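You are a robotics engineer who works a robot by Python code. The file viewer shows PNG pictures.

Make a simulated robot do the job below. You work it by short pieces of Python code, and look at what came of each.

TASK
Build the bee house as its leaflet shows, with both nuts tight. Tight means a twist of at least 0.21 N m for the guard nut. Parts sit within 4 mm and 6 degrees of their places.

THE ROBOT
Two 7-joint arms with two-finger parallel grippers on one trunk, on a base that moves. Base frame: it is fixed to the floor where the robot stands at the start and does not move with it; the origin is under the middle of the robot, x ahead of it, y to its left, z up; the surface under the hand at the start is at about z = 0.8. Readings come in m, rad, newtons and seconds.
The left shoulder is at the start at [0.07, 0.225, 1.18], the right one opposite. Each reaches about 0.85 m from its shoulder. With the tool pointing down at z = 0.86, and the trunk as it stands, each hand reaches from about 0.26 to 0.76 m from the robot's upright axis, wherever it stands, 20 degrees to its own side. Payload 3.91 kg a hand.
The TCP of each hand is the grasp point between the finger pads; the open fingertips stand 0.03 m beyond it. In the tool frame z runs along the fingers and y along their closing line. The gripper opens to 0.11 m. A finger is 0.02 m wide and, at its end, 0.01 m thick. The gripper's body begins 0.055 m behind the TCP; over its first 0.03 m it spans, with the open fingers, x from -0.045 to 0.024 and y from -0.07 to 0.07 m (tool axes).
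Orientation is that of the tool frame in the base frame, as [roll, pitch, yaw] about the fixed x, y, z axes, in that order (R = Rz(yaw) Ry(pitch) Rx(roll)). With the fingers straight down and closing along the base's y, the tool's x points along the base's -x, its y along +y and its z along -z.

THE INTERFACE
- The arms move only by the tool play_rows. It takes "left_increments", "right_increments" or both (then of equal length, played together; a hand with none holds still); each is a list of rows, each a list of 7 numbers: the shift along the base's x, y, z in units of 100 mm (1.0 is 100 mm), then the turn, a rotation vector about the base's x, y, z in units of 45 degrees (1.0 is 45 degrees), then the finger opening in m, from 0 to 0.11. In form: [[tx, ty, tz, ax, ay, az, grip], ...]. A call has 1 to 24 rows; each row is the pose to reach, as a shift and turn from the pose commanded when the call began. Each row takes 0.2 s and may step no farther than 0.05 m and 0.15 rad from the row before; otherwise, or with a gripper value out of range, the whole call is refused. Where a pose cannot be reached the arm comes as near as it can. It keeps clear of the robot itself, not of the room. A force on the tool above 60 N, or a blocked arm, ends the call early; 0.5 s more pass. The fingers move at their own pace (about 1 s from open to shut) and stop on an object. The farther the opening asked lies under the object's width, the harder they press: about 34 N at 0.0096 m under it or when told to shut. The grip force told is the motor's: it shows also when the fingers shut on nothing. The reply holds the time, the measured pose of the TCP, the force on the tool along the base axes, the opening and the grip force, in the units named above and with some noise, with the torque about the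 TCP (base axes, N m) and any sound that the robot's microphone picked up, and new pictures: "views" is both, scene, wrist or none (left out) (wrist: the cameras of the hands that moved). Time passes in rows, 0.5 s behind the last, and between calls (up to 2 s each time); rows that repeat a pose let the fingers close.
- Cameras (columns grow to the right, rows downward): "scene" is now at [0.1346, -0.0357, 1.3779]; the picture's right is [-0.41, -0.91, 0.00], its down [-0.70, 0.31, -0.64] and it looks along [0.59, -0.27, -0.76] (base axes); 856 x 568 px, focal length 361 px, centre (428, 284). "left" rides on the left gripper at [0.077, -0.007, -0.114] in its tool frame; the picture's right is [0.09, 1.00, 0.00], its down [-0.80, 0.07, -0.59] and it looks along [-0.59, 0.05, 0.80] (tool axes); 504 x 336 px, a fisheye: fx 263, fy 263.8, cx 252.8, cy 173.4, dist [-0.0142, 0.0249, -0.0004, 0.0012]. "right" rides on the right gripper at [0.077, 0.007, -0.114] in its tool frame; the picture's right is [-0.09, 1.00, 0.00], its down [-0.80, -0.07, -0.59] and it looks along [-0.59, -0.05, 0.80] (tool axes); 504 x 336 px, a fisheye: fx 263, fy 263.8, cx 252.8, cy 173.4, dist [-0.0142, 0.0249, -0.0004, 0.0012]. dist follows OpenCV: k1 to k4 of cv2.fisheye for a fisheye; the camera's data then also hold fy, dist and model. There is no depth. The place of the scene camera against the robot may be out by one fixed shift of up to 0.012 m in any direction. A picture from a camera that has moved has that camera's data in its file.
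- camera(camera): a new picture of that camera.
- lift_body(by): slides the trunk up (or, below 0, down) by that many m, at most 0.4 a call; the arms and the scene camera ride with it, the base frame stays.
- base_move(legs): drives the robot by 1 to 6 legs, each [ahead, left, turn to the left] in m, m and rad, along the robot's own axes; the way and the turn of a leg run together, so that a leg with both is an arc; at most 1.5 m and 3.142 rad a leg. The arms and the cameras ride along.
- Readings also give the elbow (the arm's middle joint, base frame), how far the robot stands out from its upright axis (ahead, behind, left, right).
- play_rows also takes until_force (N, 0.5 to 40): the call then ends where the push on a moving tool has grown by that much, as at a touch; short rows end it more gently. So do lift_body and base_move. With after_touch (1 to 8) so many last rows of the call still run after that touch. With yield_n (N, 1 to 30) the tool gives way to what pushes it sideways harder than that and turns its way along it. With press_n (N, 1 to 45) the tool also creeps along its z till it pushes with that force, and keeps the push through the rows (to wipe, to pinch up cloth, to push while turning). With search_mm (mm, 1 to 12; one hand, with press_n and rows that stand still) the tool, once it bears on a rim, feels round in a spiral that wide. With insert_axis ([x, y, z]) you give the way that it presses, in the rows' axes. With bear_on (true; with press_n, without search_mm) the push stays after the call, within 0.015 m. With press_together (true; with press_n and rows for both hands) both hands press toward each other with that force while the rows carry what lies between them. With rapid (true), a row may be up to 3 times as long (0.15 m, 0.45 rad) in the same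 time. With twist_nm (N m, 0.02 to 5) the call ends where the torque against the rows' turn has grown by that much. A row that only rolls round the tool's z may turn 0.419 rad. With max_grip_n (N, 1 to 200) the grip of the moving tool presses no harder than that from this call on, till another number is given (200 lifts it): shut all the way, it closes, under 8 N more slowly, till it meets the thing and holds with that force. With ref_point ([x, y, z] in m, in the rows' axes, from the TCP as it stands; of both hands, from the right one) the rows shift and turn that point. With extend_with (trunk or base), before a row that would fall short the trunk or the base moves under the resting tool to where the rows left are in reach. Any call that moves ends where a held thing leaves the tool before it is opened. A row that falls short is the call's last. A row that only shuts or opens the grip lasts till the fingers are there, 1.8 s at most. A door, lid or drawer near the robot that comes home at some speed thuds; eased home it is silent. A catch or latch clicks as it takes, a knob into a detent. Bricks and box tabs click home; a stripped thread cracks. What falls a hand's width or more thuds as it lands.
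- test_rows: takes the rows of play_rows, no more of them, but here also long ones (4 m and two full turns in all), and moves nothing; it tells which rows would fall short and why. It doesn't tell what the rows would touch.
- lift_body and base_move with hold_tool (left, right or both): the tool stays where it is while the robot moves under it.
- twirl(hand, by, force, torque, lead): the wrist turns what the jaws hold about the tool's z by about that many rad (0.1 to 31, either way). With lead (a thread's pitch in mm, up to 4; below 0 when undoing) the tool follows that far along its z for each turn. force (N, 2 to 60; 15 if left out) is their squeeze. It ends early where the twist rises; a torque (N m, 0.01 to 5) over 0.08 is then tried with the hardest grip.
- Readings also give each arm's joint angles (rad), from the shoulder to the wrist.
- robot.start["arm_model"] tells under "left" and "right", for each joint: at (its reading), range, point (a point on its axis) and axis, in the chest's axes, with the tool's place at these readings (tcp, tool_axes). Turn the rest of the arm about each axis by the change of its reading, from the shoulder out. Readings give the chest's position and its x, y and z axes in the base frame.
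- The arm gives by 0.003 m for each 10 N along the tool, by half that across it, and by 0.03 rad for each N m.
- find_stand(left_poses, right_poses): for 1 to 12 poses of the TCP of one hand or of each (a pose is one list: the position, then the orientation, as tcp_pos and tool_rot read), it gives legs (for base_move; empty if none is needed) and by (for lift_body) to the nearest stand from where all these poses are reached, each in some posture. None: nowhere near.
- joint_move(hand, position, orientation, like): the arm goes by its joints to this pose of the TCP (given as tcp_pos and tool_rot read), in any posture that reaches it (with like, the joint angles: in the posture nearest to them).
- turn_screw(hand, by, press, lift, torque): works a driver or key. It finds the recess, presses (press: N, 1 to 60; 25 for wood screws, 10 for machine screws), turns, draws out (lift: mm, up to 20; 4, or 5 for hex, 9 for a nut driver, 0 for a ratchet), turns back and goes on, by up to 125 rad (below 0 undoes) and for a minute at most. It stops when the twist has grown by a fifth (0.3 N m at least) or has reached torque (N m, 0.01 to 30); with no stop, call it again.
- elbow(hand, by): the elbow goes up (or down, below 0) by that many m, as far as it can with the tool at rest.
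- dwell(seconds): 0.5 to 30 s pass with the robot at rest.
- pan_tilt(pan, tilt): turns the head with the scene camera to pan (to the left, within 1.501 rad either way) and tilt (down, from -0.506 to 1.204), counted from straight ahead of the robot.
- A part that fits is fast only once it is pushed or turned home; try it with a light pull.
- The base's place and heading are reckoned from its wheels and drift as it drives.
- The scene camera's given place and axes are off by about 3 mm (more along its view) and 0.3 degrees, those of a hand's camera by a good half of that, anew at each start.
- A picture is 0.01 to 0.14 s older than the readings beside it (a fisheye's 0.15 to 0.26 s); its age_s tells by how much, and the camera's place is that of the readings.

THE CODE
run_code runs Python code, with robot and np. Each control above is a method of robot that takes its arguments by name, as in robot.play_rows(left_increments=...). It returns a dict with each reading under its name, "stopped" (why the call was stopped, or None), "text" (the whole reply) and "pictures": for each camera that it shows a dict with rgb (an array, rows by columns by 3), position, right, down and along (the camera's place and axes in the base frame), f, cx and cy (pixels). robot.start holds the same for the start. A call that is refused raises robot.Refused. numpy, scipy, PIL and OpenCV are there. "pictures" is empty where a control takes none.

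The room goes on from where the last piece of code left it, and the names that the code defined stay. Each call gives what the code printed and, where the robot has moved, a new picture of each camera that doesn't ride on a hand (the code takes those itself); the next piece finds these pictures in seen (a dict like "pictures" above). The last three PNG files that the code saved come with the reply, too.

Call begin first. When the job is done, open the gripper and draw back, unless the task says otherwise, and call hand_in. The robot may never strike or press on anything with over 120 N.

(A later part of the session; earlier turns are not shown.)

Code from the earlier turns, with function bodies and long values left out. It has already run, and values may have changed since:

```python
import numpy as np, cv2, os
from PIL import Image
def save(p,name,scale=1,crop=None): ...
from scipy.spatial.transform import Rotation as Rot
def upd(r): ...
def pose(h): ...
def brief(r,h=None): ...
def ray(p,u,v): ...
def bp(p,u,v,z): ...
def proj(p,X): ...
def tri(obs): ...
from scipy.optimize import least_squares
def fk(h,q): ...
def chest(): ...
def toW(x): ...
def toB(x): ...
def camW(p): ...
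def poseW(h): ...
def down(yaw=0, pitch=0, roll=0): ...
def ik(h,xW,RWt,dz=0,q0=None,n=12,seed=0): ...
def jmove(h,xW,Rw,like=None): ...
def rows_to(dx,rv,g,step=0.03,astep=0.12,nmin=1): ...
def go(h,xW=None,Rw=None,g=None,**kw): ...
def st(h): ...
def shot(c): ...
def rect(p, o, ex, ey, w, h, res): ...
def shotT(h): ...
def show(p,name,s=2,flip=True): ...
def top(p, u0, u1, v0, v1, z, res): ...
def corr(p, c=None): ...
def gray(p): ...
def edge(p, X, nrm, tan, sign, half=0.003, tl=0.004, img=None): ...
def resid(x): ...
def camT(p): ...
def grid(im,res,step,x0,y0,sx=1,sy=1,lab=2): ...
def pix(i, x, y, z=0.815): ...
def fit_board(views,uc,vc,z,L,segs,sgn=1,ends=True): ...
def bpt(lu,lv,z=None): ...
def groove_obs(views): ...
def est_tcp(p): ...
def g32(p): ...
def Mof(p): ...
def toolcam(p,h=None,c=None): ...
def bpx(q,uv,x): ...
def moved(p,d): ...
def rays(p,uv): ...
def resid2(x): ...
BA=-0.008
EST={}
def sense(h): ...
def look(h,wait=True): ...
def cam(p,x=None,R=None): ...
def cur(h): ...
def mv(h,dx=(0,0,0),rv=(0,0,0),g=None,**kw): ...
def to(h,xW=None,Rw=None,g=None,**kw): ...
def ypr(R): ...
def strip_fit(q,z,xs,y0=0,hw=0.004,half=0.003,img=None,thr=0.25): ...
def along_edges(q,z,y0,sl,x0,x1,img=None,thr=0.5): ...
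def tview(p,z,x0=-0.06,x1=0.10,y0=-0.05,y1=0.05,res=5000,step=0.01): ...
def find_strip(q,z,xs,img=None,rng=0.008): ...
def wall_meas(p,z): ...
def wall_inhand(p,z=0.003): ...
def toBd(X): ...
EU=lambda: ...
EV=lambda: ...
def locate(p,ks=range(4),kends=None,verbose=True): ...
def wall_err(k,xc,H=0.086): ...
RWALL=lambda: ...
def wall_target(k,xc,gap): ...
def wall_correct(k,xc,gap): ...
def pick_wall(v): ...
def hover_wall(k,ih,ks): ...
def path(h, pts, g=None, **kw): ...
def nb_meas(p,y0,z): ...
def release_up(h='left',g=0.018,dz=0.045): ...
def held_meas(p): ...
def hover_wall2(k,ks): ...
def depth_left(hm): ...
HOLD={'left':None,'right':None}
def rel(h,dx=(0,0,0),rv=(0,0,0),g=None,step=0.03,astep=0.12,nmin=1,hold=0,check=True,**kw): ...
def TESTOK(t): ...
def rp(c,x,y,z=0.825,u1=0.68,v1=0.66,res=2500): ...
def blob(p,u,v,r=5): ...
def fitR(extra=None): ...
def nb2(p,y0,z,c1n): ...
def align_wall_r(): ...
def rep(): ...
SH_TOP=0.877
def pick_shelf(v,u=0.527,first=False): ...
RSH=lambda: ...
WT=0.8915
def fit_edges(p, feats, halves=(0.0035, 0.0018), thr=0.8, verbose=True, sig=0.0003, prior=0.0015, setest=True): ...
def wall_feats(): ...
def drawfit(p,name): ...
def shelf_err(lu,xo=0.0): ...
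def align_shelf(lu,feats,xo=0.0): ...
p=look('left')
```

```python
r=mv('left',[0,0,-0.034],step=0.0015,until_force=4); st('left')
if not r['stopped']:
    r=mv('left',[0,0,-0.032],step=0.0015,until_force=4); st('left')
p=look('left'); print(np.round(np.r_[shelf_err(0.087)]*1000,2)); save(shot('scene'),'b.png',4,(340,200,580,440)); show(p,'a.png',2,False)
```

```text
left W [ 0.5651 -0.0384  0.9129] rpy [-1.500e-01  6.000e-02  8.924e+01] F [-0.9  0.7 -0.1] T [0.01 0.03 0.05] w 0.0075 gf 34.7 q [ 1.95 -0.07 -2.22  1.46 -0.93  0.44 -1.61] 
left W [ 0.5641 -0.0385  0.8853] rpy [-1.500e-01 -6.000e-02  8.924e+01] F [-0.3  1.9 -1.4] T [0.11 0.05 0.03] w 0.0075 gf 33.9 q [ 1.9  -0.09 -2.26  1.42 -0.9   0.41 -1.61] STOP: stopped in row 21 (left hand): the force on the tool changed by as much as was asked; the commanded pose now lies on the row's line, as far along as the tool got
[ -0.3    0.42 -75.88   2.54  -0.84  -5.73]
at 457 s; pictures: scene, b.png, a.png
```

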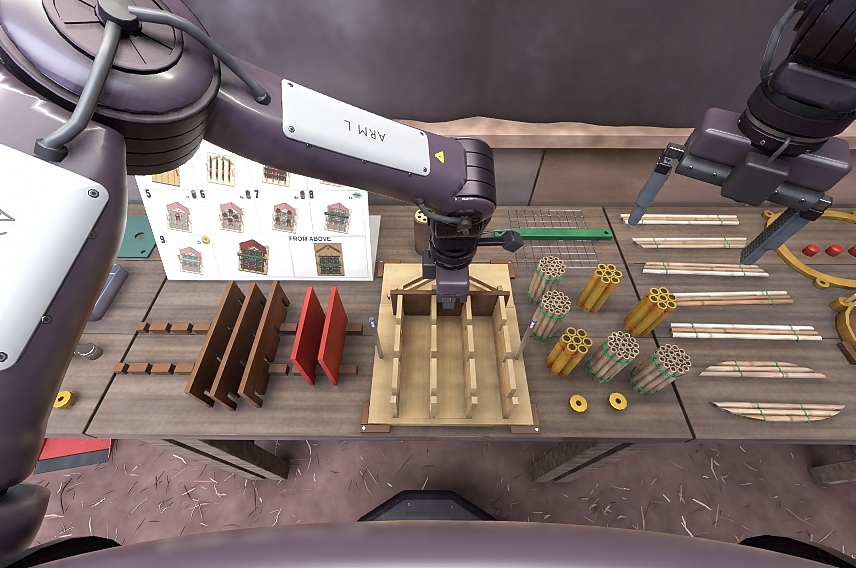

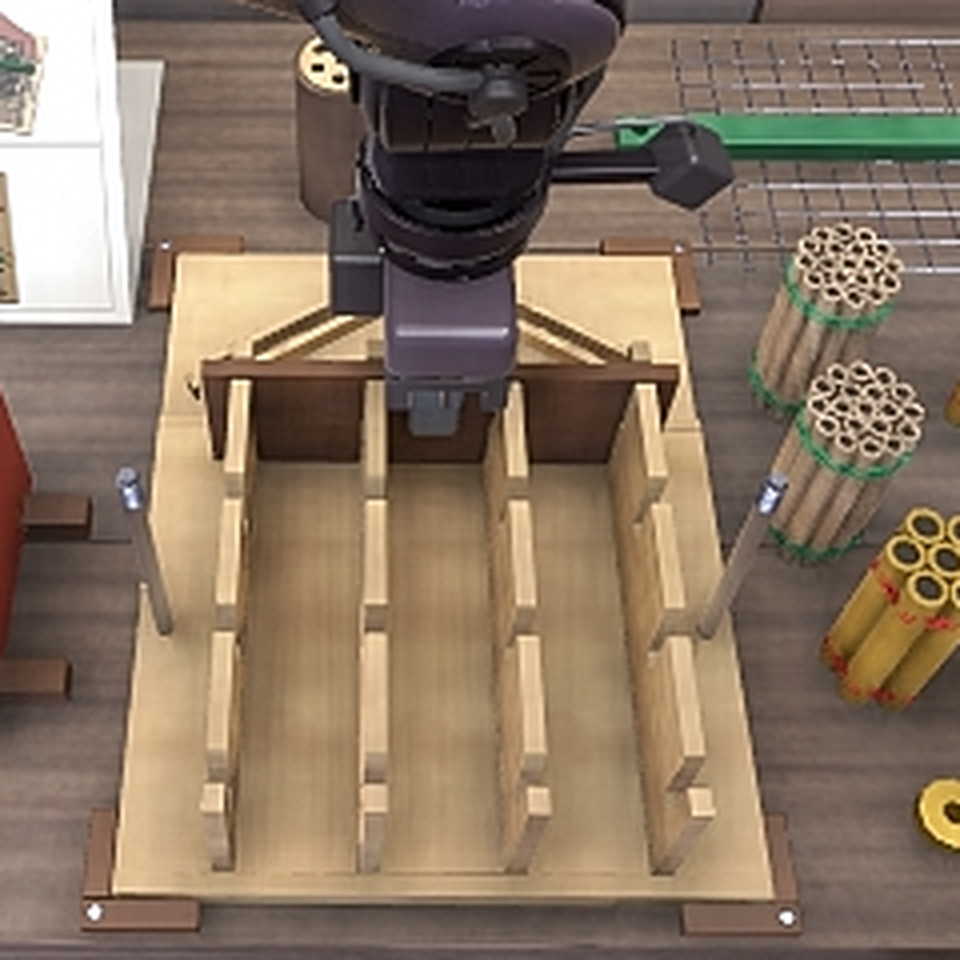

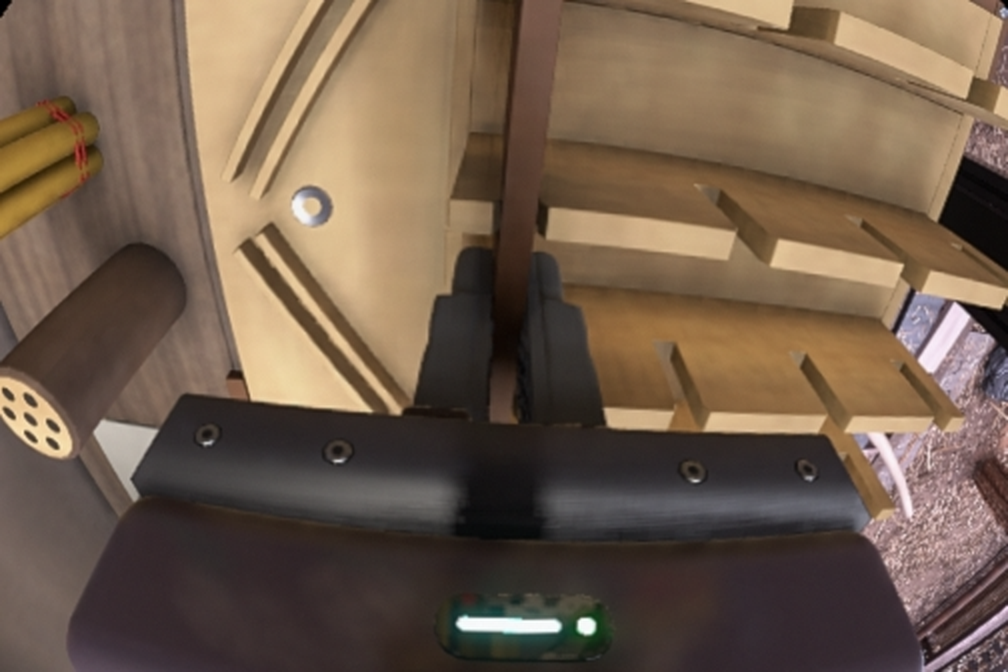

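```python
mv('left',[0,0.0012,0],hold=1); st('left'); HOLD['left']=None
release_up('left',g=0.02,dz=0.05); mv('left',[0,0,0.05]); mv('left',g=0.11,hold=4)
p=look('left'); fit_edges(p,wall_feats()); drawfit(p,'a.png')
Image.fromarray(grid(top(cam(p),0.36,0.60,-0.15,0.09,WT,4000),4000,0.01,0.09,0.60,-1,-1,lab=2)).save('c.png'); save(shot('scene'),'b.png',4,(340,200,580,440))
```

```text
left W [ 0.5641 -0.0384  0.8853] rpy [-1.500e-01 -6.000e-02  8.924e+01] F [-0.5  1.4 -2. ] T [ 0.1  -0.03  0.07] w 0.0075 gf 33.6 q [ 1.9  -0.09 -2.26  1.43 -0.9   0.41 -1.61] 
left W [ 0.5616 -0.0361  0.9358] rpy [-1.500e-01 -6.000e-02  8.924e+01] F [ 0.4 -1.  -0.1] T [ 0.02  0.01 -0.01] w 0.0206 gf 0.2 q [ 2.   -0.05 -2.2   1.48 -0.96  0.48 -1.61] 
fit n 95 inliers u/v 37 57 d [0.89 1.14 1.18 2.35 0.16 3.07] rms 0.16
at 465 s; pictures: scene, a.png, c.png, b.png
```

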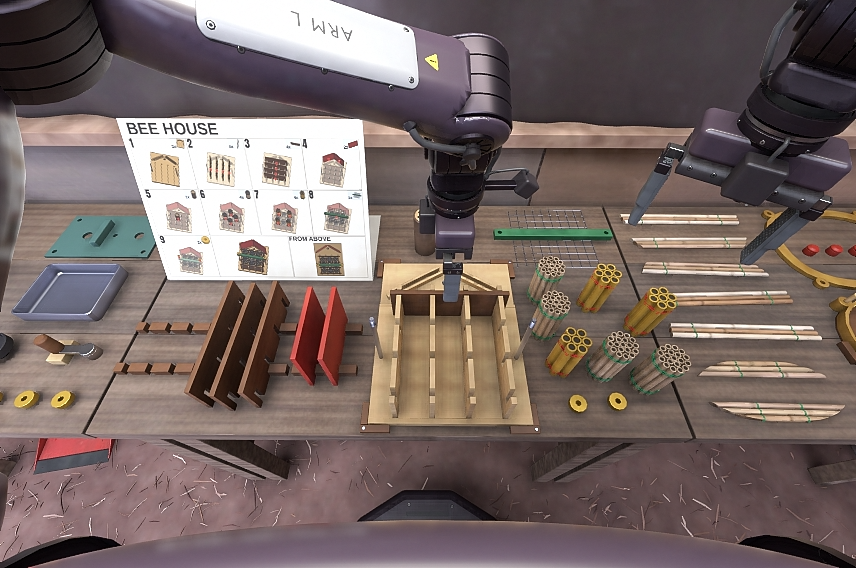

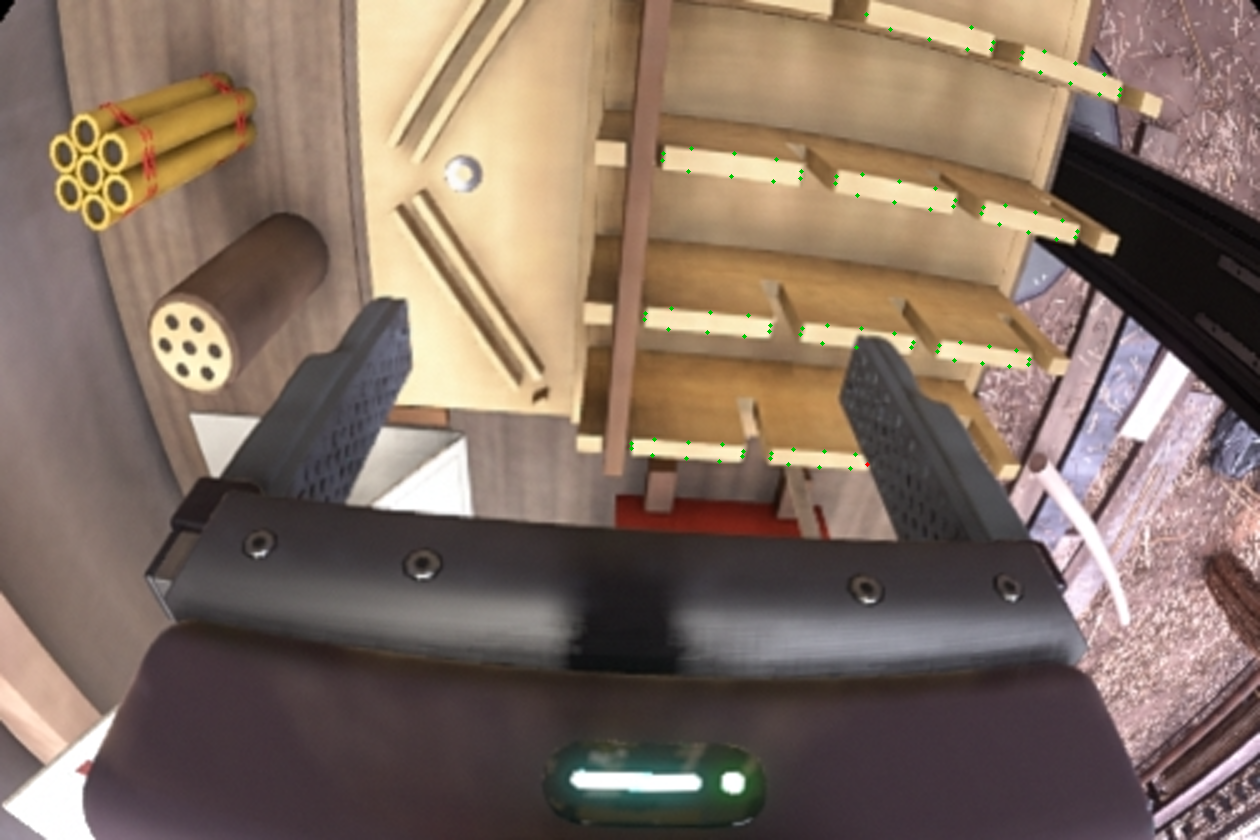

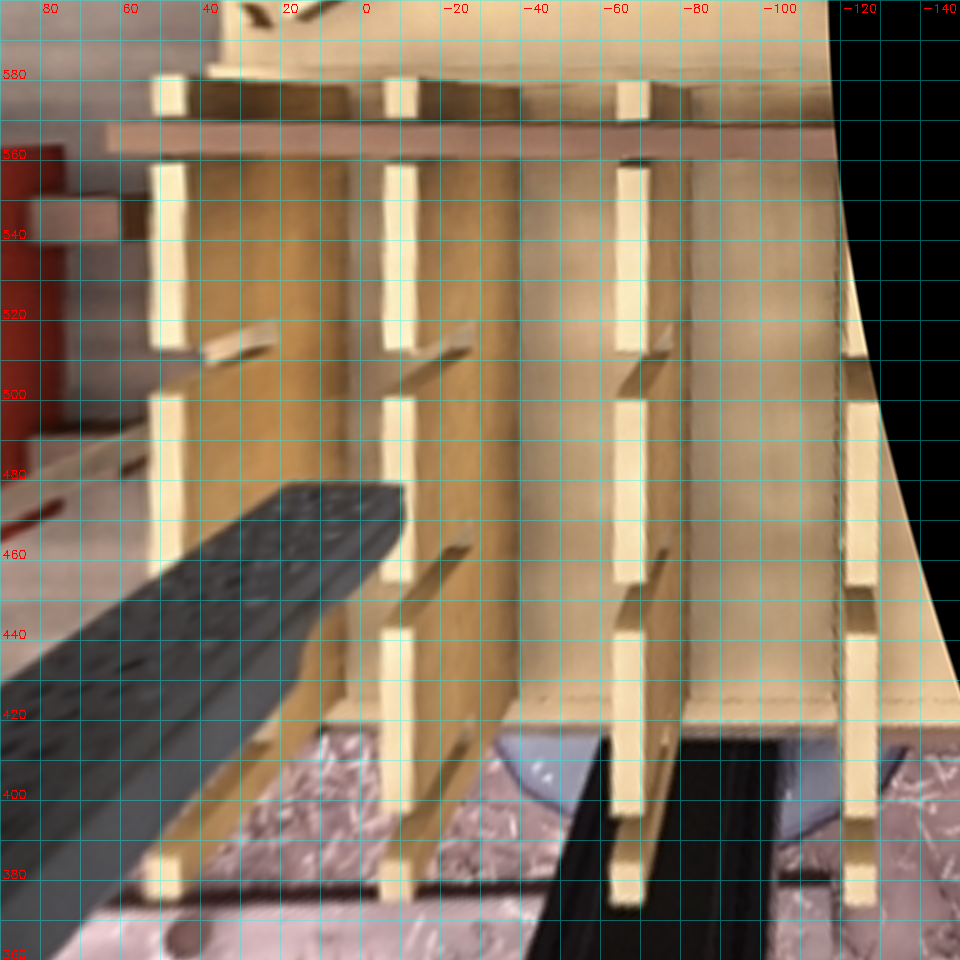

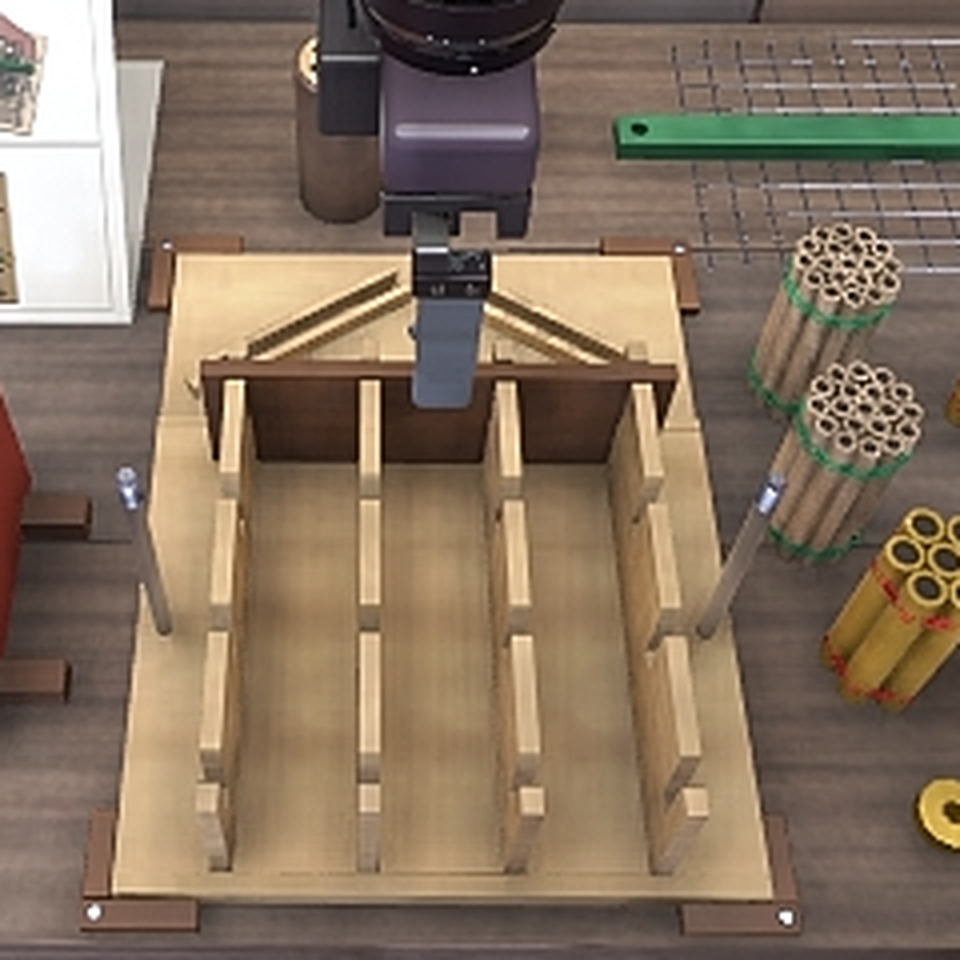

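```python
def place_shelf(lu,xo=0.001):
    x=cur('left')[0]
    to('left',[0.50,min(x[1],0.25),1.01],down(179.4),step=0.02); to('left',[0.50,0.18,1.04],down(179.4),step=0.02)
    to('left',bpt(lu,0,1.04),RSH(),step=0.02,astep=0.08); look('left'); to('left',bpt(lu,0,0.98),RSH(),step=0.015); st('left')
    p=align_shelf(lu,wall_feats(),xo)
    r=mv('left',[0,0,-0.034],step=0.002,until_force=4); st('left')
    if not r['stopped']: r=mv('left',[0,0,-0.02],step=0.001,until_force=4); st('left')
    if not r['stopped']: r=mv('left',[0,0,-0.031],step=0.0015,until_force=4); st('left')
    p=look('left'); e=shelf_err(lu,xo); print(np.round(np.r_[e]*1000,2)); save(shot('scene'),'b.png',4,(340,200,580,440)); show(p,'a.png',2,False)
    return e[0][2]
to('left',[0.53,0.05,1.02],down(150))
pg=pick_shelf(0.273)
d=place_shelf(0.029)
```

```text
[-1.6e-03  4.0e-04  7.8e-03  1.3e+01  0.0e+00] 0.0721
[-4.0e-04  1.4e-03  7.9e-03  1.2e+01  1.0e-04]
left W [0.4936 0.2753 0.8724] rpy [ -0.32   0.4  179.48] F [0.5 0.6 2. ] T [-0.01 -0.14  0.03] w 0.0073 gf 34.6 q [ 1.86  1.   -2.22  1.97 -1.14 -0.02 -0.66] 
in hand (np.float64(-0.00017459207459207424), np.float64(-0.00017482517482517417), np.float64(0.007549999999999987), 12, np.float64(3.108688978323037e-05))
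left W [0.4946 0.2729 1.0024] rpy [ -0.32   0.4  179.48] F [ 0.5 -0.6  0. ] T [ 0.04 -0.02 -0.01] w 0.0073 gf 34.1 q [ 2.22  1.03 -2.17  2.08 -1.39  0.25 -0.61] 
left W [ 0.5057 -0.0383  0.9807] rpy [ 0.09 -0.23 89.53] F [ 0.3  0.1 -0.6] T [ 0.   -0.01 -0.03] w 0.0073 gf 33.6 q [ 2.13  0.02 -2.1   1.73 -0.98  0.48 -1.46] 
fit n 72 inliers u/v 27 45 d [0.21 0.16 0.28 3.56 0.54 2.91] rms 0.19
[-0.43 -0.32 19.19  6.6   2.96  4.63]
fit n 70 inliers u/v 25 44 d [-0.31  0.37 -1.06  4.02  0.43  3.26] rms 0.15
[-0.99  0.42  2.14  6.    3.3   4.38]
fit n 73 inliers u/v 27 45 d [0.44 0.65 0.64 0.41 0.27 2.52] rms 0.19
[ 0.45 -0.47  4.9  -3.8   4.02  4.42]
left W [ 0.5058 -0.0378  0.9338] rpy [-2.000e-02  1.100e-01  8.953e+01] F [-1.2 -0.5 -0.7] T [0.01 0.08 0.06] w 0.0073 gf 34.1 q [ 2.03 -0.   -2.15  1.7  -0.94  0.38 -1.46] 
left W [ 0.506  -0.0388  0.9146] rpy [ 0.09  0.11 89.53] F [-3.5  0.9  0.9] T [ 0.03  0.08 -0.01] w 0.0073 gf 33.6 q [ 1.99 -0.02 -2.18  1.68 -0.92  0.35 -1.46] 
left W [ 0.5071 -0.0369  0.8873] rpy [-2.000e-02  1.100e-01  8.953e+01] F [ 0.3  1.1 -0.1] T [ 0.   -0.04 -0.01] w 0.0073 gf 33.9 q [ 1.93 -0.04 -2.21  1.66 -0.89  0.3  -1.47] STOP: stopped in row 19 (left hand): the force on the tool changed by as much as was asked; the commanded pose now lies on the row's line, as far along as the tool got
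[  0.2    0.31 -74.11  -2.53   0.7    1.25]
at 509 s; pictures: scene, b.png, a.png
```

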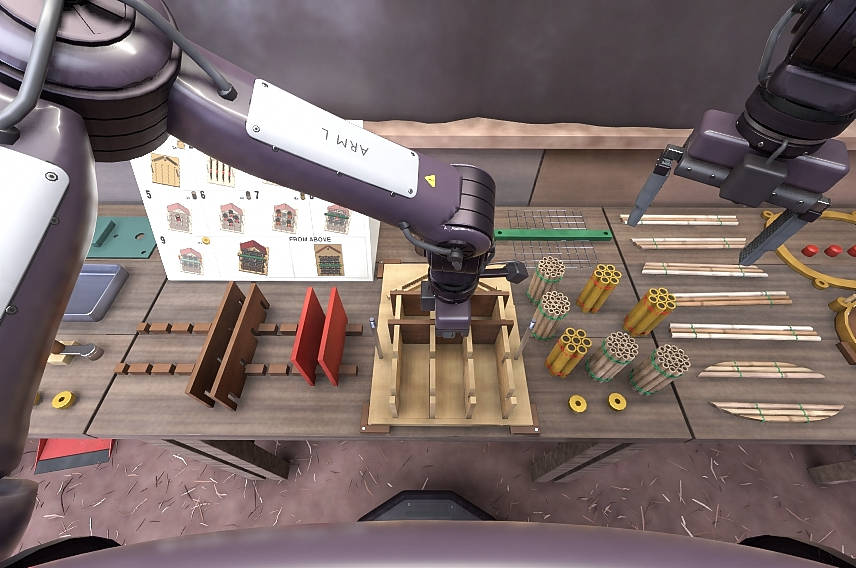

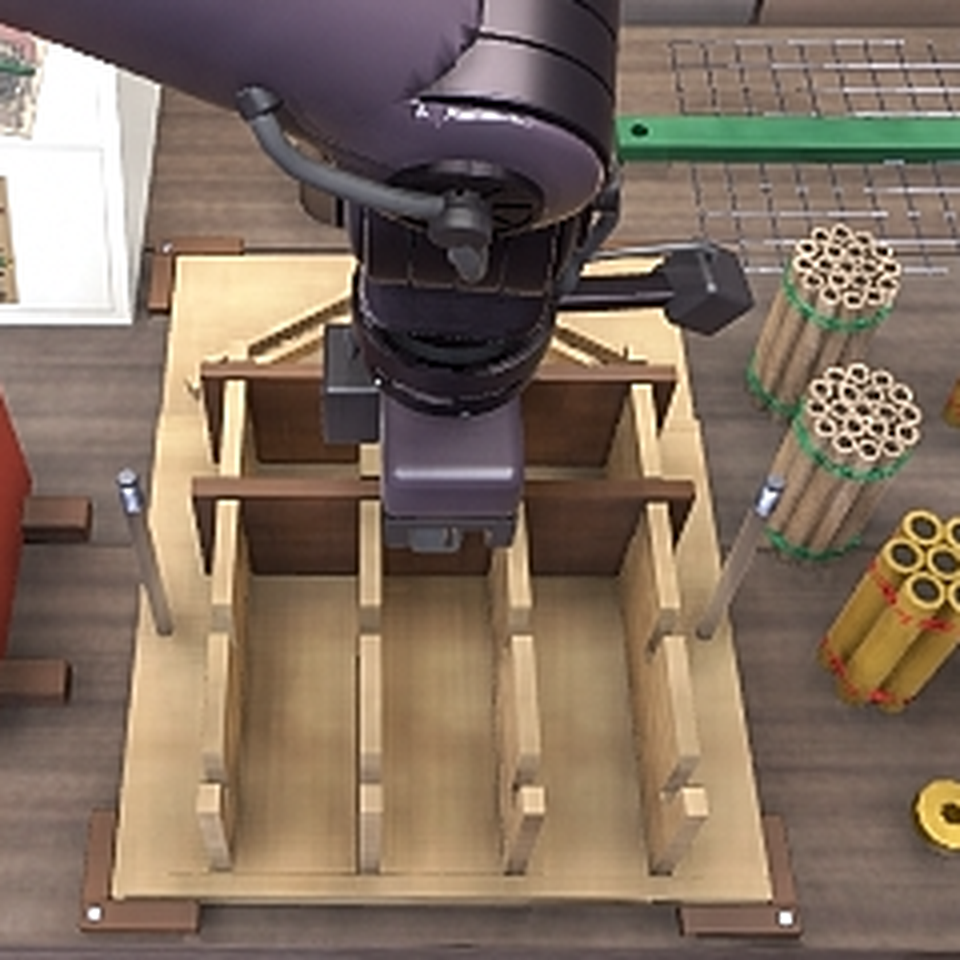

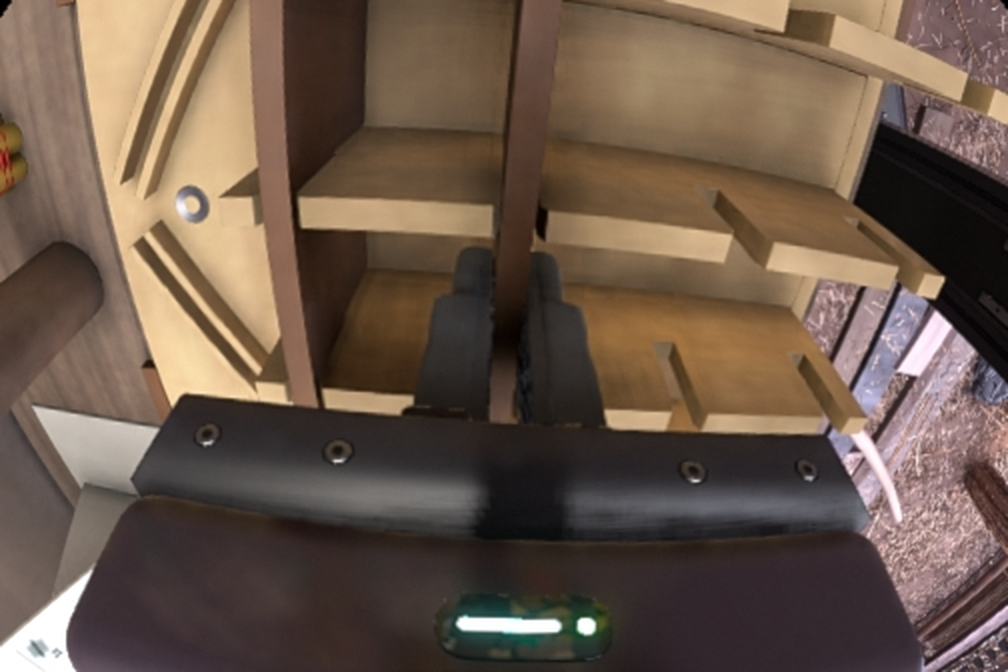

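```python
def leave_shelf():
    HOLD['left']=None; release_up('left',g=0.02,dz=0.05); mv('left',[0,0,0.06]); to('left',[0.52,0.05,1.02],down(150),g=0.06)
leave_shelf()
pg=pick_shelf(0.314,u=0.522)
d=place_shelf(-0.029)
```

```text
left W [ 0.5068 -0.0399  0.9383] rpy [-2.000e-02  1.100e-01  8.953e+01] F [-0.2  0.2 -0.3] T [-0.    0.01  0.02] w 0.0202 gf 0.1 q [ 2.03  0.   -2.14  1.7  -0.95  0.39 -1.46] 
[-1.0e-04  1.2e-02  7.8e-03  1.3e+01  0.0e+00] 0.0706
[-1.9e-03  8.0e-04  7.7e-03  1.2e+01  0.0e+00]
[1.0e-04 3.7e-03 7.8e-03 1.2e+01 1.0e-04]
left W [0.4894 0.3174 0.872 ] rpy [ 6.6000e-01 -1.7000e-01  1.7903e+02] F [-0.1 -2.9  0.1] T [-0.17 -0.02  0.12] w 0.007 gf 33.4 q [ 1.82  1.15 -2.17  1.94 -1.18 -0.03 -0.83] 
in hand (np.float64(-0.00020390442890442877), np.float64(-0.001005244755244746), np.float64(0.007541666666666654), 12, np.float64(3.5331293647421196e-05))
left W [0.4902 0.3162 0.9999] rpy [ 1.5000e-01 -6.0000e-02  1.7885e+02] F [ 0.2 -0.2 -0.7] T [ 0.   -0.01  0.03] w 0.007 gf 34.1 q [ 2.22  1.16 -2.19  2.04 -1.45  0.21 -0.78] 
left W [ 0.4471 -0.0362  0.9798] rpy [ 0.21  0.11 89.53] F [-0.3 -0.7 -0.4] T [ 0.01  0.   -0.02] w 0.007 gf 34.0 q [ 2.13  0.06 -2.02  1.92 -1.    0.39 -1.31] 
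fit n 62 inliers u/v 21 39 d [-0.36  0.81  0.01 -0.08  0.04  0.79] rms 0.18
[-0.9   0.14 18.36 -1.35  1.91 -1.05]
fit n 63 inliers u/v 23 39 d [-0.38  0.09 -0.32 -0.06 -0.04  1.48] rms 0.2
[-0.27 -0.09  3.55 -1.52  1.88 -2.21]
left W [ 0.4483 -0.0371  0.9306] rpy [ 0.21  0.11 89.53] F [-1.5 -0.  -0.7] T [ 0.01  0.   -0.01] w 0.007 gf 34.0 q [ 2.03  0.02 -2.09  1.89 -0.95  0.29 -1.32] 
left W [ 0.4485 -0.0377  0.9108] rpy [ 0.09 -0.23 89.3 ] F [0.3 2.7 0.5] T [ 0.09 -0.01  0.03] w 0.007 gf 34.4 q [ 1.99 -0.   -2.12  1.86 -0.94  0.25 -1.32] 
left W [ 0.4485 -0.0356  0.8855] rpy [ 9.000e-02 -6.000e-02  8.936e+01] F [-0.5  0.7 -1.1] T [ 0.06 -0.    0.01] w 0.007 gf 33.7 q [ 1.94 -0.02 -2.16  1.84 -0.91  0.2  -1.33] STOP: stopped in row 19 (left hand): the force on the tool changed by as much as was asked; the commanded pose now lies on the row's line, as far along as the tool got
[ -0.08   1.22 -75.51   1.16   2.91  -3.83]
at 558 s; pictures: scene, b.png, a.png
```

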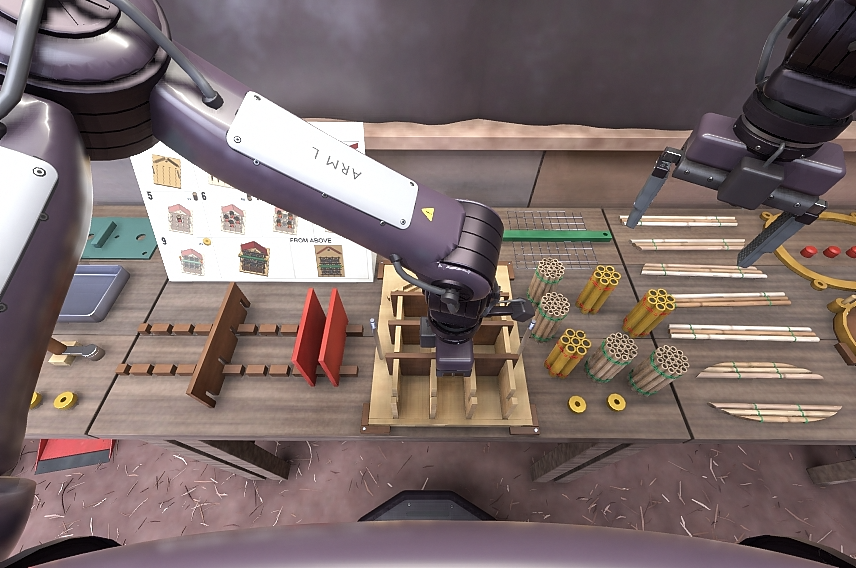

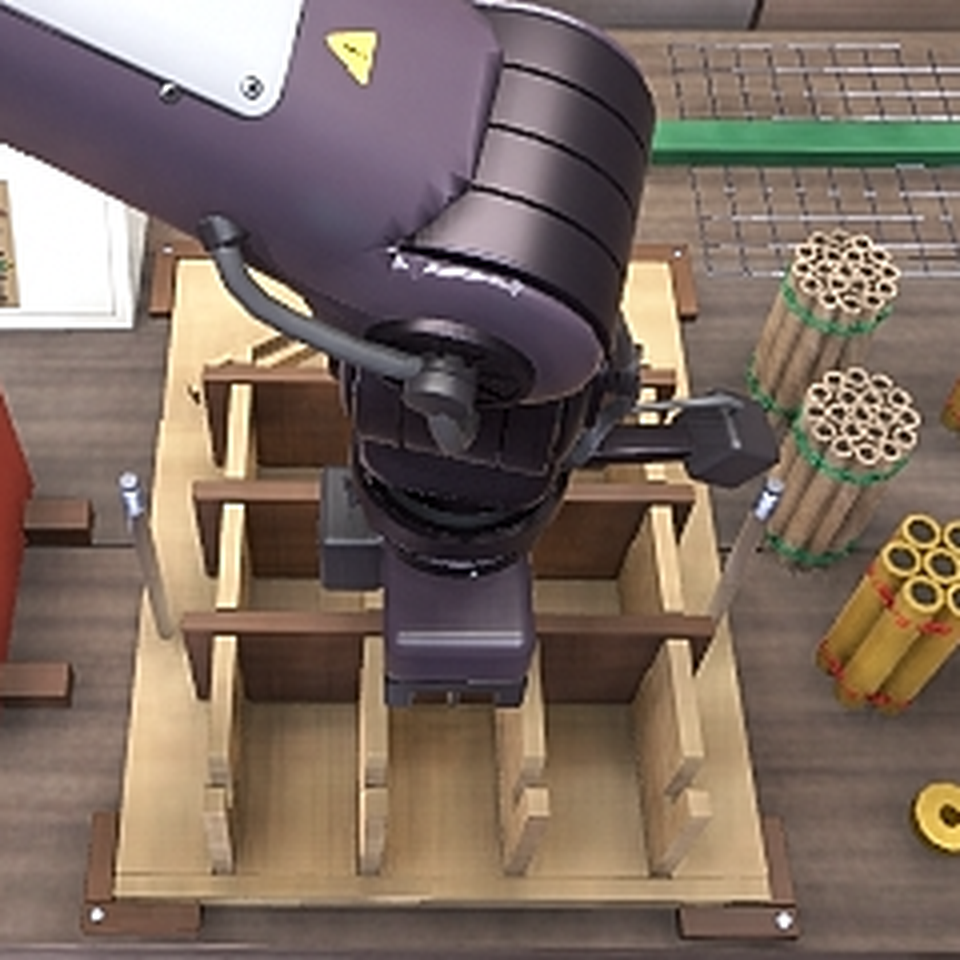

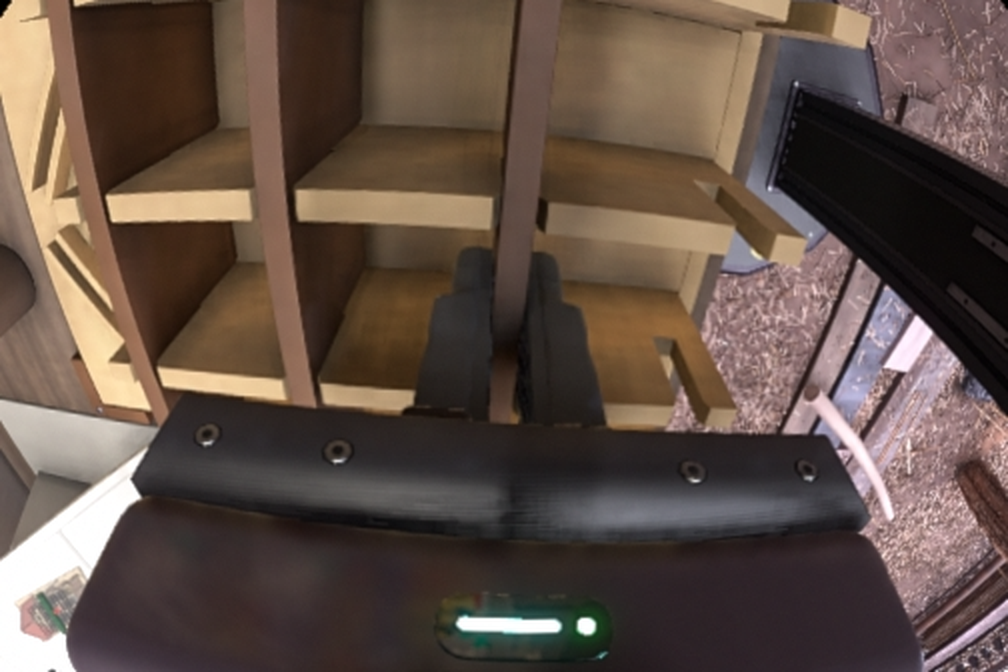

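```python
def pick_shelf(v,u=0.527,zl=0.96):
    h='left'
    to(h,[u,v,0.98],down(179.4),g=0.06); look(h); to(h,[u,v,0.945],down(179.4))
    p=look(h); z=p['xe'][2]-SH_TOP; q=toolcam(p); f=find_strip(q,z,np.arange(-0.0,0.065,0.005)); 
    ed=[e for e in along_edges(q,z,f[0],f[1],0.058,0.079,thr=0.8) if e[1]<0]; xe=min(ed,key=lambda e:e[1])[0]/1000; print(np.round(f,4),xe)
    mv(h,p['Re'].apply([xe-0.103,f[0],0]),[0,0,-f[1]*0.7],g=0.024,hold=4,step=0.01)
    for it in range(2):
        p=look(h); q=toolcam(p); f=find_strip(q,z,np.arange(0.015,0.075,0.005),rng=0.002); print(np.round(f,4))
        if abs(f[0])<0.0006: break
        mv(h,p['Re'].apply([0,f[0]*0.5,0]),hold=1)
    r=mv(h,[0,0,-(p['xe'][2]-SH_TOP+0.005)],step=0.01,until_force=4); assert not r['stopped'],r['stopped']
    pg=look(h)
    r=mv(h,g=0.0,hold=5); st(h); HOLD[h]=r['left_grip_width']; assert 0.005<HOLD[h]<0.01
    r=mv(h,[0,0,0.03],step=0.005,until_force=8); assert not r['stopped']
    p=look(h); print('in hand',strip_fit(toolcam(p),-0.005,np.arange(0.028,0.075,0.004)))
    x=cur(h)[0]; to(h,[x[0],x[1],zl],step=0.02); st(h)
    return pg
leave_shelf()
pg=pick_shelf(0.355)
d=place_shelf(-0.087,xo=0.0015)
```

```text
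left W [ 0.4505 -0.0368  0.9372] rpy [ 0.09 -0.11 89.36] F [-0.3 -0.1  0.7] T [ 0.01 -0.02  0.05] w 0.0204 gf 0.1 q [ 2.04  0.03 -2.08  1.88 -0.97  0.3  -1.32] 
[-7.0e-04  2.0e-03  7.8e-03  1.3e+01  1.0e-04] 0.0723
[-0.0e+00 -6.0e-03  7.8e-03  1.2e+01  0.0e+00]
left W [0.4957 0.3551 0.8748] rpy [ 2.000e-02 -1.100e-01  1.792e+02] F [0.4 0.1 0. ] T [-0.02 -0.02  0.02] w 0.0073 gf 34.0 q [ 1.87  1.2  -2.23  1.87 -1.18 -0.   -0.95] 
in hand (np.float64(-0.0004787296037296029), np.float64(0.00249125874125874), np.float64(0.007208333333333321), 12, np.float64(3.882813825210161e-05))
left W [0.4964 0.3545 0.9591] rpy [ 3.0000e-02 -6.0000e-02  1.7908e+02] F [ 0.1 -0.5 -0.7] T [-0.01 -0.03  0.  ] w 0.0073 gf 34.3 q [ 2.04  1.25 -2.11  1.94 -1.43  0.1  -0.92] 
left W [ 0.3881 -0.0366  0.982 ] rpy [-0.21  0.29 89.7 ] F [-0.4 -0.3 -0.8] T [ 0.02  0.02 -0.03] w 0.0073 gf 33.8 q [ 2.14  0.06 -1.94  2.09 -1.    0.33 -1.13] 
fit n 81 inliers u/v 33 48 d [-1.25  1.96  0.57 -5.77 -0.03  0.58] rms 0.15
[-1.96 -0.15 19.86 -9.01 -3.08  1.44]
fit n 81 inliers u/v 33 47 d [-0.44  1.8   0.7  -0.55 -0.03 -0.5 ] rms 0.16
[ 1.68 -0.52  3.55 -2.73 -2.41  2.45]
fit n 81 inliers u/v 33 48 d [ 0.26  0.9   0.18 -2.07  0.1  -0.75] rms 0.14
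[ 0.19 -0.54  3.69 -5.38 -2.57  2.07]
fit n 80 inliers u/v 32 47 d [-0.18  1.42  0.1  -2.86  0.    0.32] rms 0.17
[-0.6   0.51  4.4  -4.87 -1.12  1.76]
fit n 81 inliers u/v 33 48 d [-0.28  2.89  0.41 -2.9  -0.01 -0.01] rms 0.16
[ 0.45 -0.41  4.6  -4.58 -1.2   1.41]
left W [ 0.3923 -0.0373  0.932 ] rpy [-0.09  0.11 89.64] F [-0.3  0.5 -0.2] T [-0.    0.01 -0.03] w 0.0073 gf 33.9 q [ 2.06 -0.   -2.05  2.05 -0.94  0.22 -1.14] 
left W [ 0.3917 -0.0366  0.9134] rpy [-0.09  0.11 89.59] F [-0.1 -1.  -1. ] T [ 0.04  0.03 -0.02] w 0.0073 gf 33.9 q [ 2.01 -0.02 -2.08  2.03 -0.92  0.18 -1.15] STOP: stopped in row 20 (left hand): the force on the tool changed by as much as was asked; the commanded pose now lies on the row's line, as far along as the tool got
[  1.    -0.7  -48.04  -1.93   1.81   1.41]
at 605 s; pictures: scene, b.png, a.png
```

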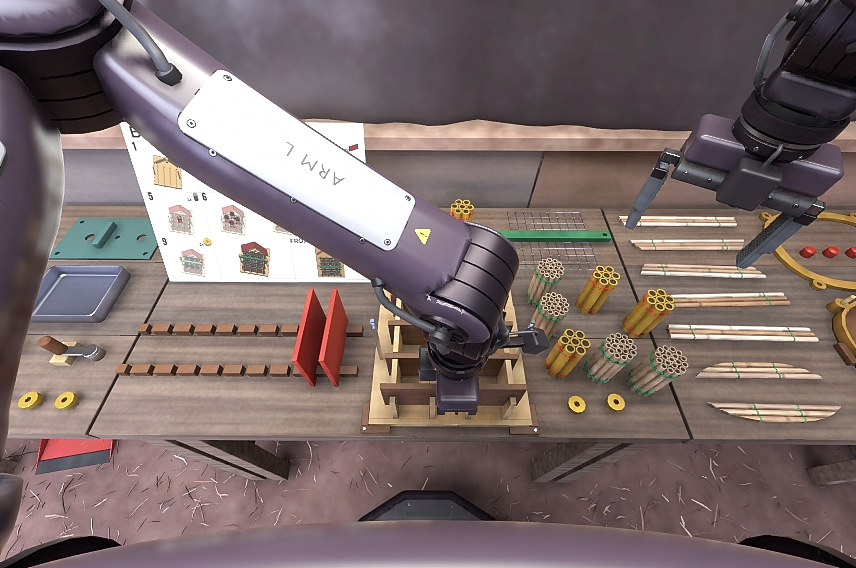

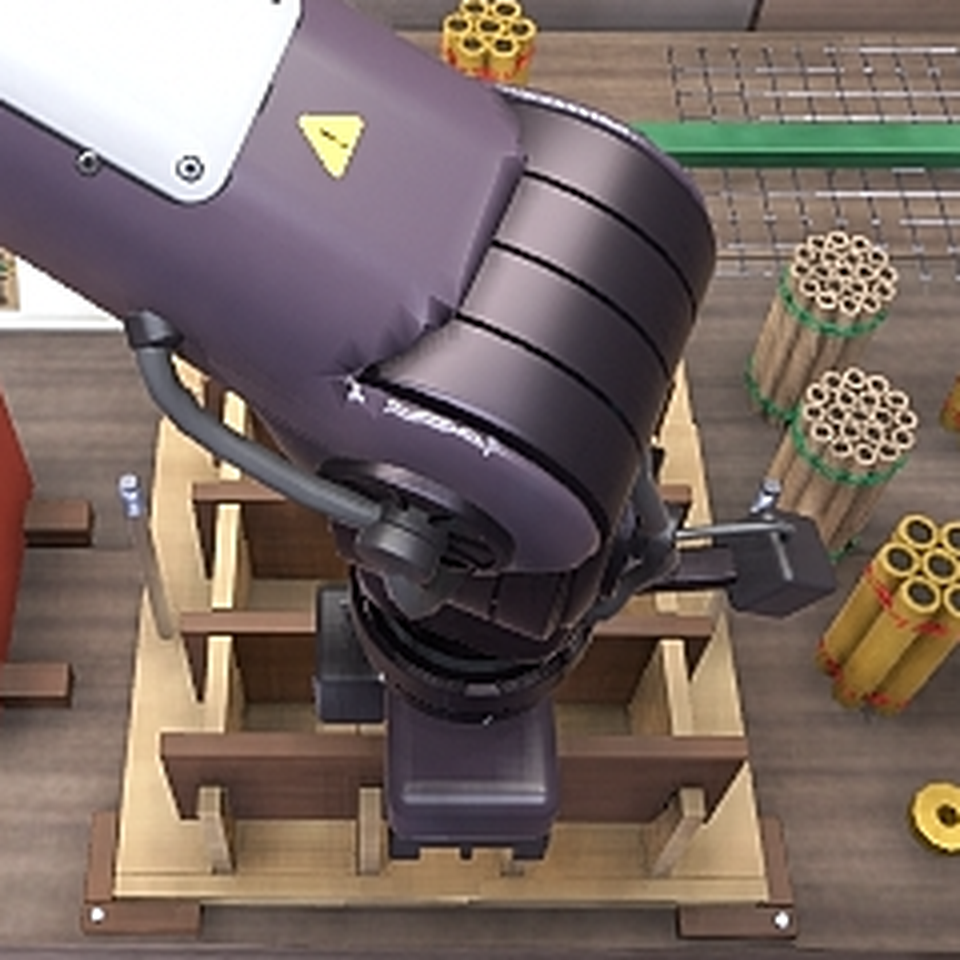

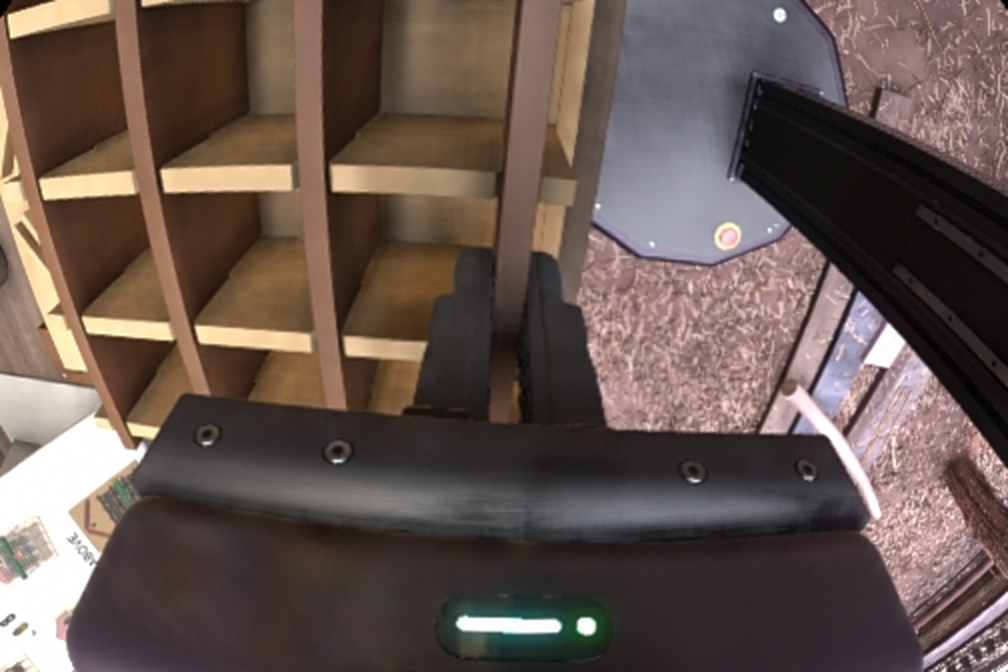

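```python
r=mv('left',[0,0,-0.031],step=0.0013,until_force=7); st('left')
p=look('left'); e=shelf_err(-0.087,0.0015); print(np.round(np.r_[e]*1000,2)); save(shot('scene'),'b.png',4,(340,200,580,440)); show(p,'a.png',2,False)
```

```text
left W [ 0.3909 -0.0377  0.8885] rpy [-0.09  0.11 89.59] F [-1.1 -0.  -0.4] T [ 0.05  0.06 -0.05] w 0.0073 gf 34.1 q [ 1.96 -0.05 -2.13  2.   -0.9   0.13 -1.16] STOP: stopped in row 22 (left hand): the force on the tool changed by as much as was asked; the commanded pose now lies on the row's line, as far along as the tool got
[  0.52  -1.56 -73.2   -1.44   0.21   0.21]
at 610 s; pictures: scene, b.png, a.png
```

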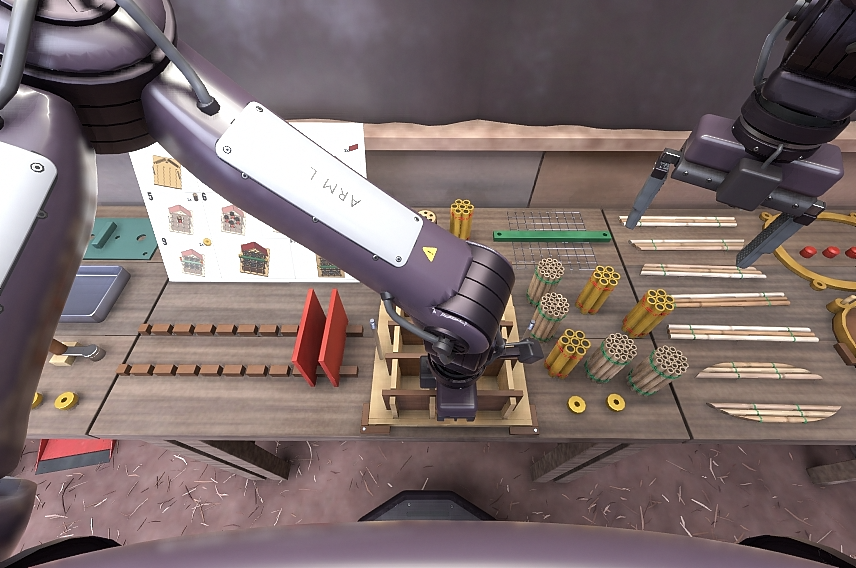

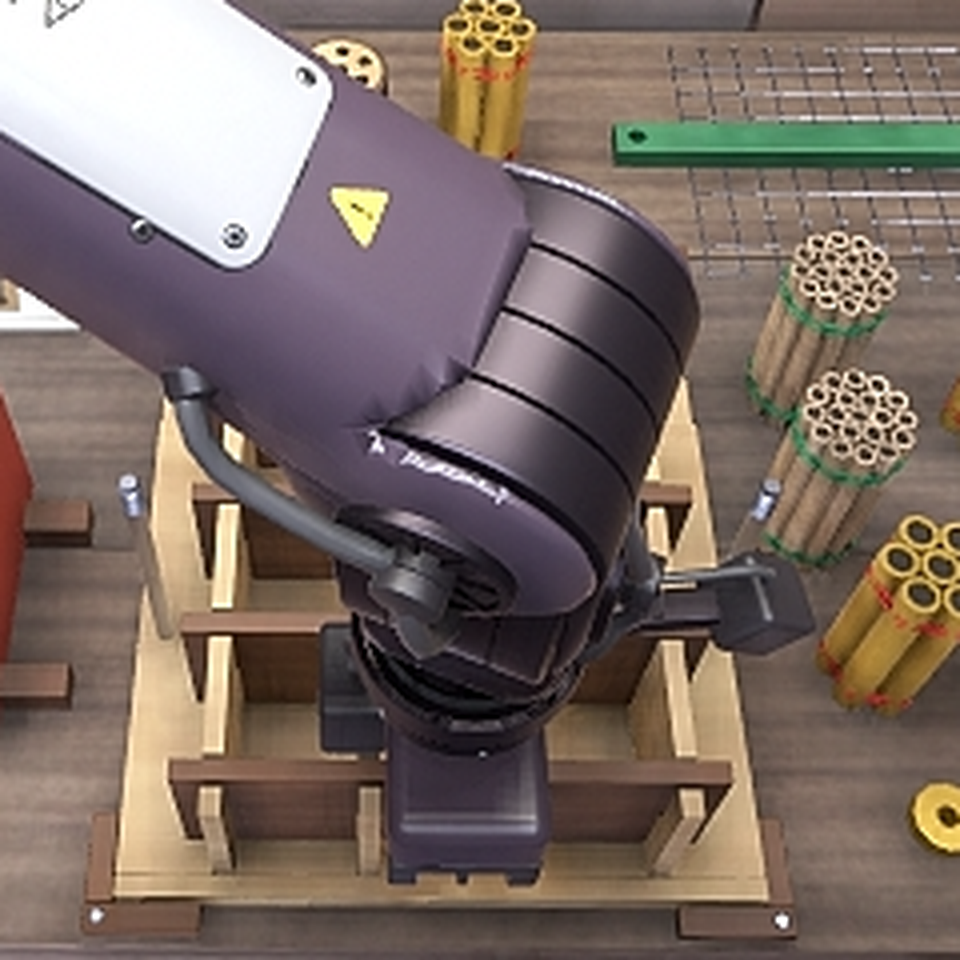

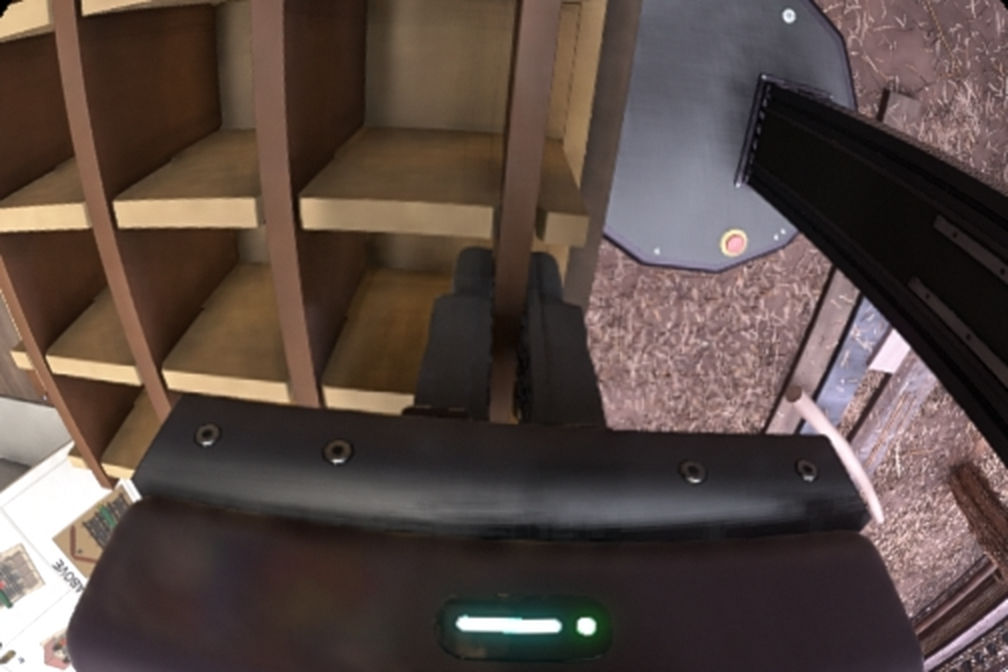

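```python
HOLD['left']=None; release_up('left',g=0.02,dz=0.05); mv('left',[0,0,0.06]); mv('left',g=0.11,hold=1)
RV=[]
for x,yaw in [([0.60,-0.06,0.985],90),([0.63,-0.04,0.985],180),([0.62,-0.0,0.985],240),([0.62,-0.05,0.985],300)]:
    to('left',x,down(yaw)); p=look('left'); RV.append(p); st('left')
    try: fit_edges(p,wall_feats(),setest=False)
    except Exception as ex: print(ex)
ims=[grid(top(cam(p),0.575,0.705,-0.18,0.10,0.82,4500),4500,0.01,0.10,0.705,-1,-1,lab=2) for p in RV]
Image.fromarray(np.vstack(ims[:2])).save('a.png'); Image.fromarray(np.vstack(ims[2:])).save('b.png')
```

```text
left W [ 0.3909 -0.0357  0.9376] rpy [-3.000e-02  0.000e+00  8.959e+01] F [-0.4 -0.8 -0.4] T [-0.02 -0.03  0.01] w 0.0201 gf 0.1 q [ 2.06  0.01 -2.03  2.05 -0.96  0.23 -1.14] 
left W [ 0.6003 -0.0615  0.9858] rpy [-0.15 -0.29 90.05] F [-1.   0.6  0.2] T [0.   0.02 0.  ] w 0.1095 gf 0.1 q [ 2.05 -0.16 -2.23  1.27 -0.98  0.65 -1.67] 
fit n 99 inliers u/v 38 59 d [-0.44 -0.21 -0.11 -0.49  0.88  1.  ] rms 0.12
left W [ 0.6295 -0.0393  0.9855] rpy [-4.9000e-01  1.7000e-01  1.7983e+02] F [-0.3  0.1  0. ] T [ 0.01 -0.02  0.02] w 0.1095 gf 0.0 q [ 1.88 -0.1  -2.06  1.07 -1.26  0.51 -0.39] 
fit n 39 inliers u/v 16 22 d [ 1.17  1.94  0.64 -0.   -0.08 -0.01] rms 0.2
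left W [0.6192 0.0015 0.9861] rpy [ 9.0000e-02  2.3000e-01 -1.2001e+02] F [-0.8  0.4 -0.3] T [-0.02  0.02  0.01] w 0.1095 gf 0.2 q [ 1.89  0.06 -2.    1.25 -1.28  0.42  0.66] 
fit n 54 inliers u/v 21 31 d [0.94 3.23 0.76 0.25 0.04 2.43] rms 0.17
left W [ 0.6199 -0.0483  0.9836] rpy [ -0.09   0.34 -60.02] F [-0.1  0.1  0.3] T [-0.04 -0.01  0.  ] w 0.1095 gf 0.1 q [ 1.9  -0.11 -2.04  1.1  -1.26  0.51  1.74] 
fit n 60 inliers u/v 22 38 d [1.09 2.3  0.19 0.14 0.26 1.62] rms 0.1
at 629 s; pictures: scene, a.png, b.png
```

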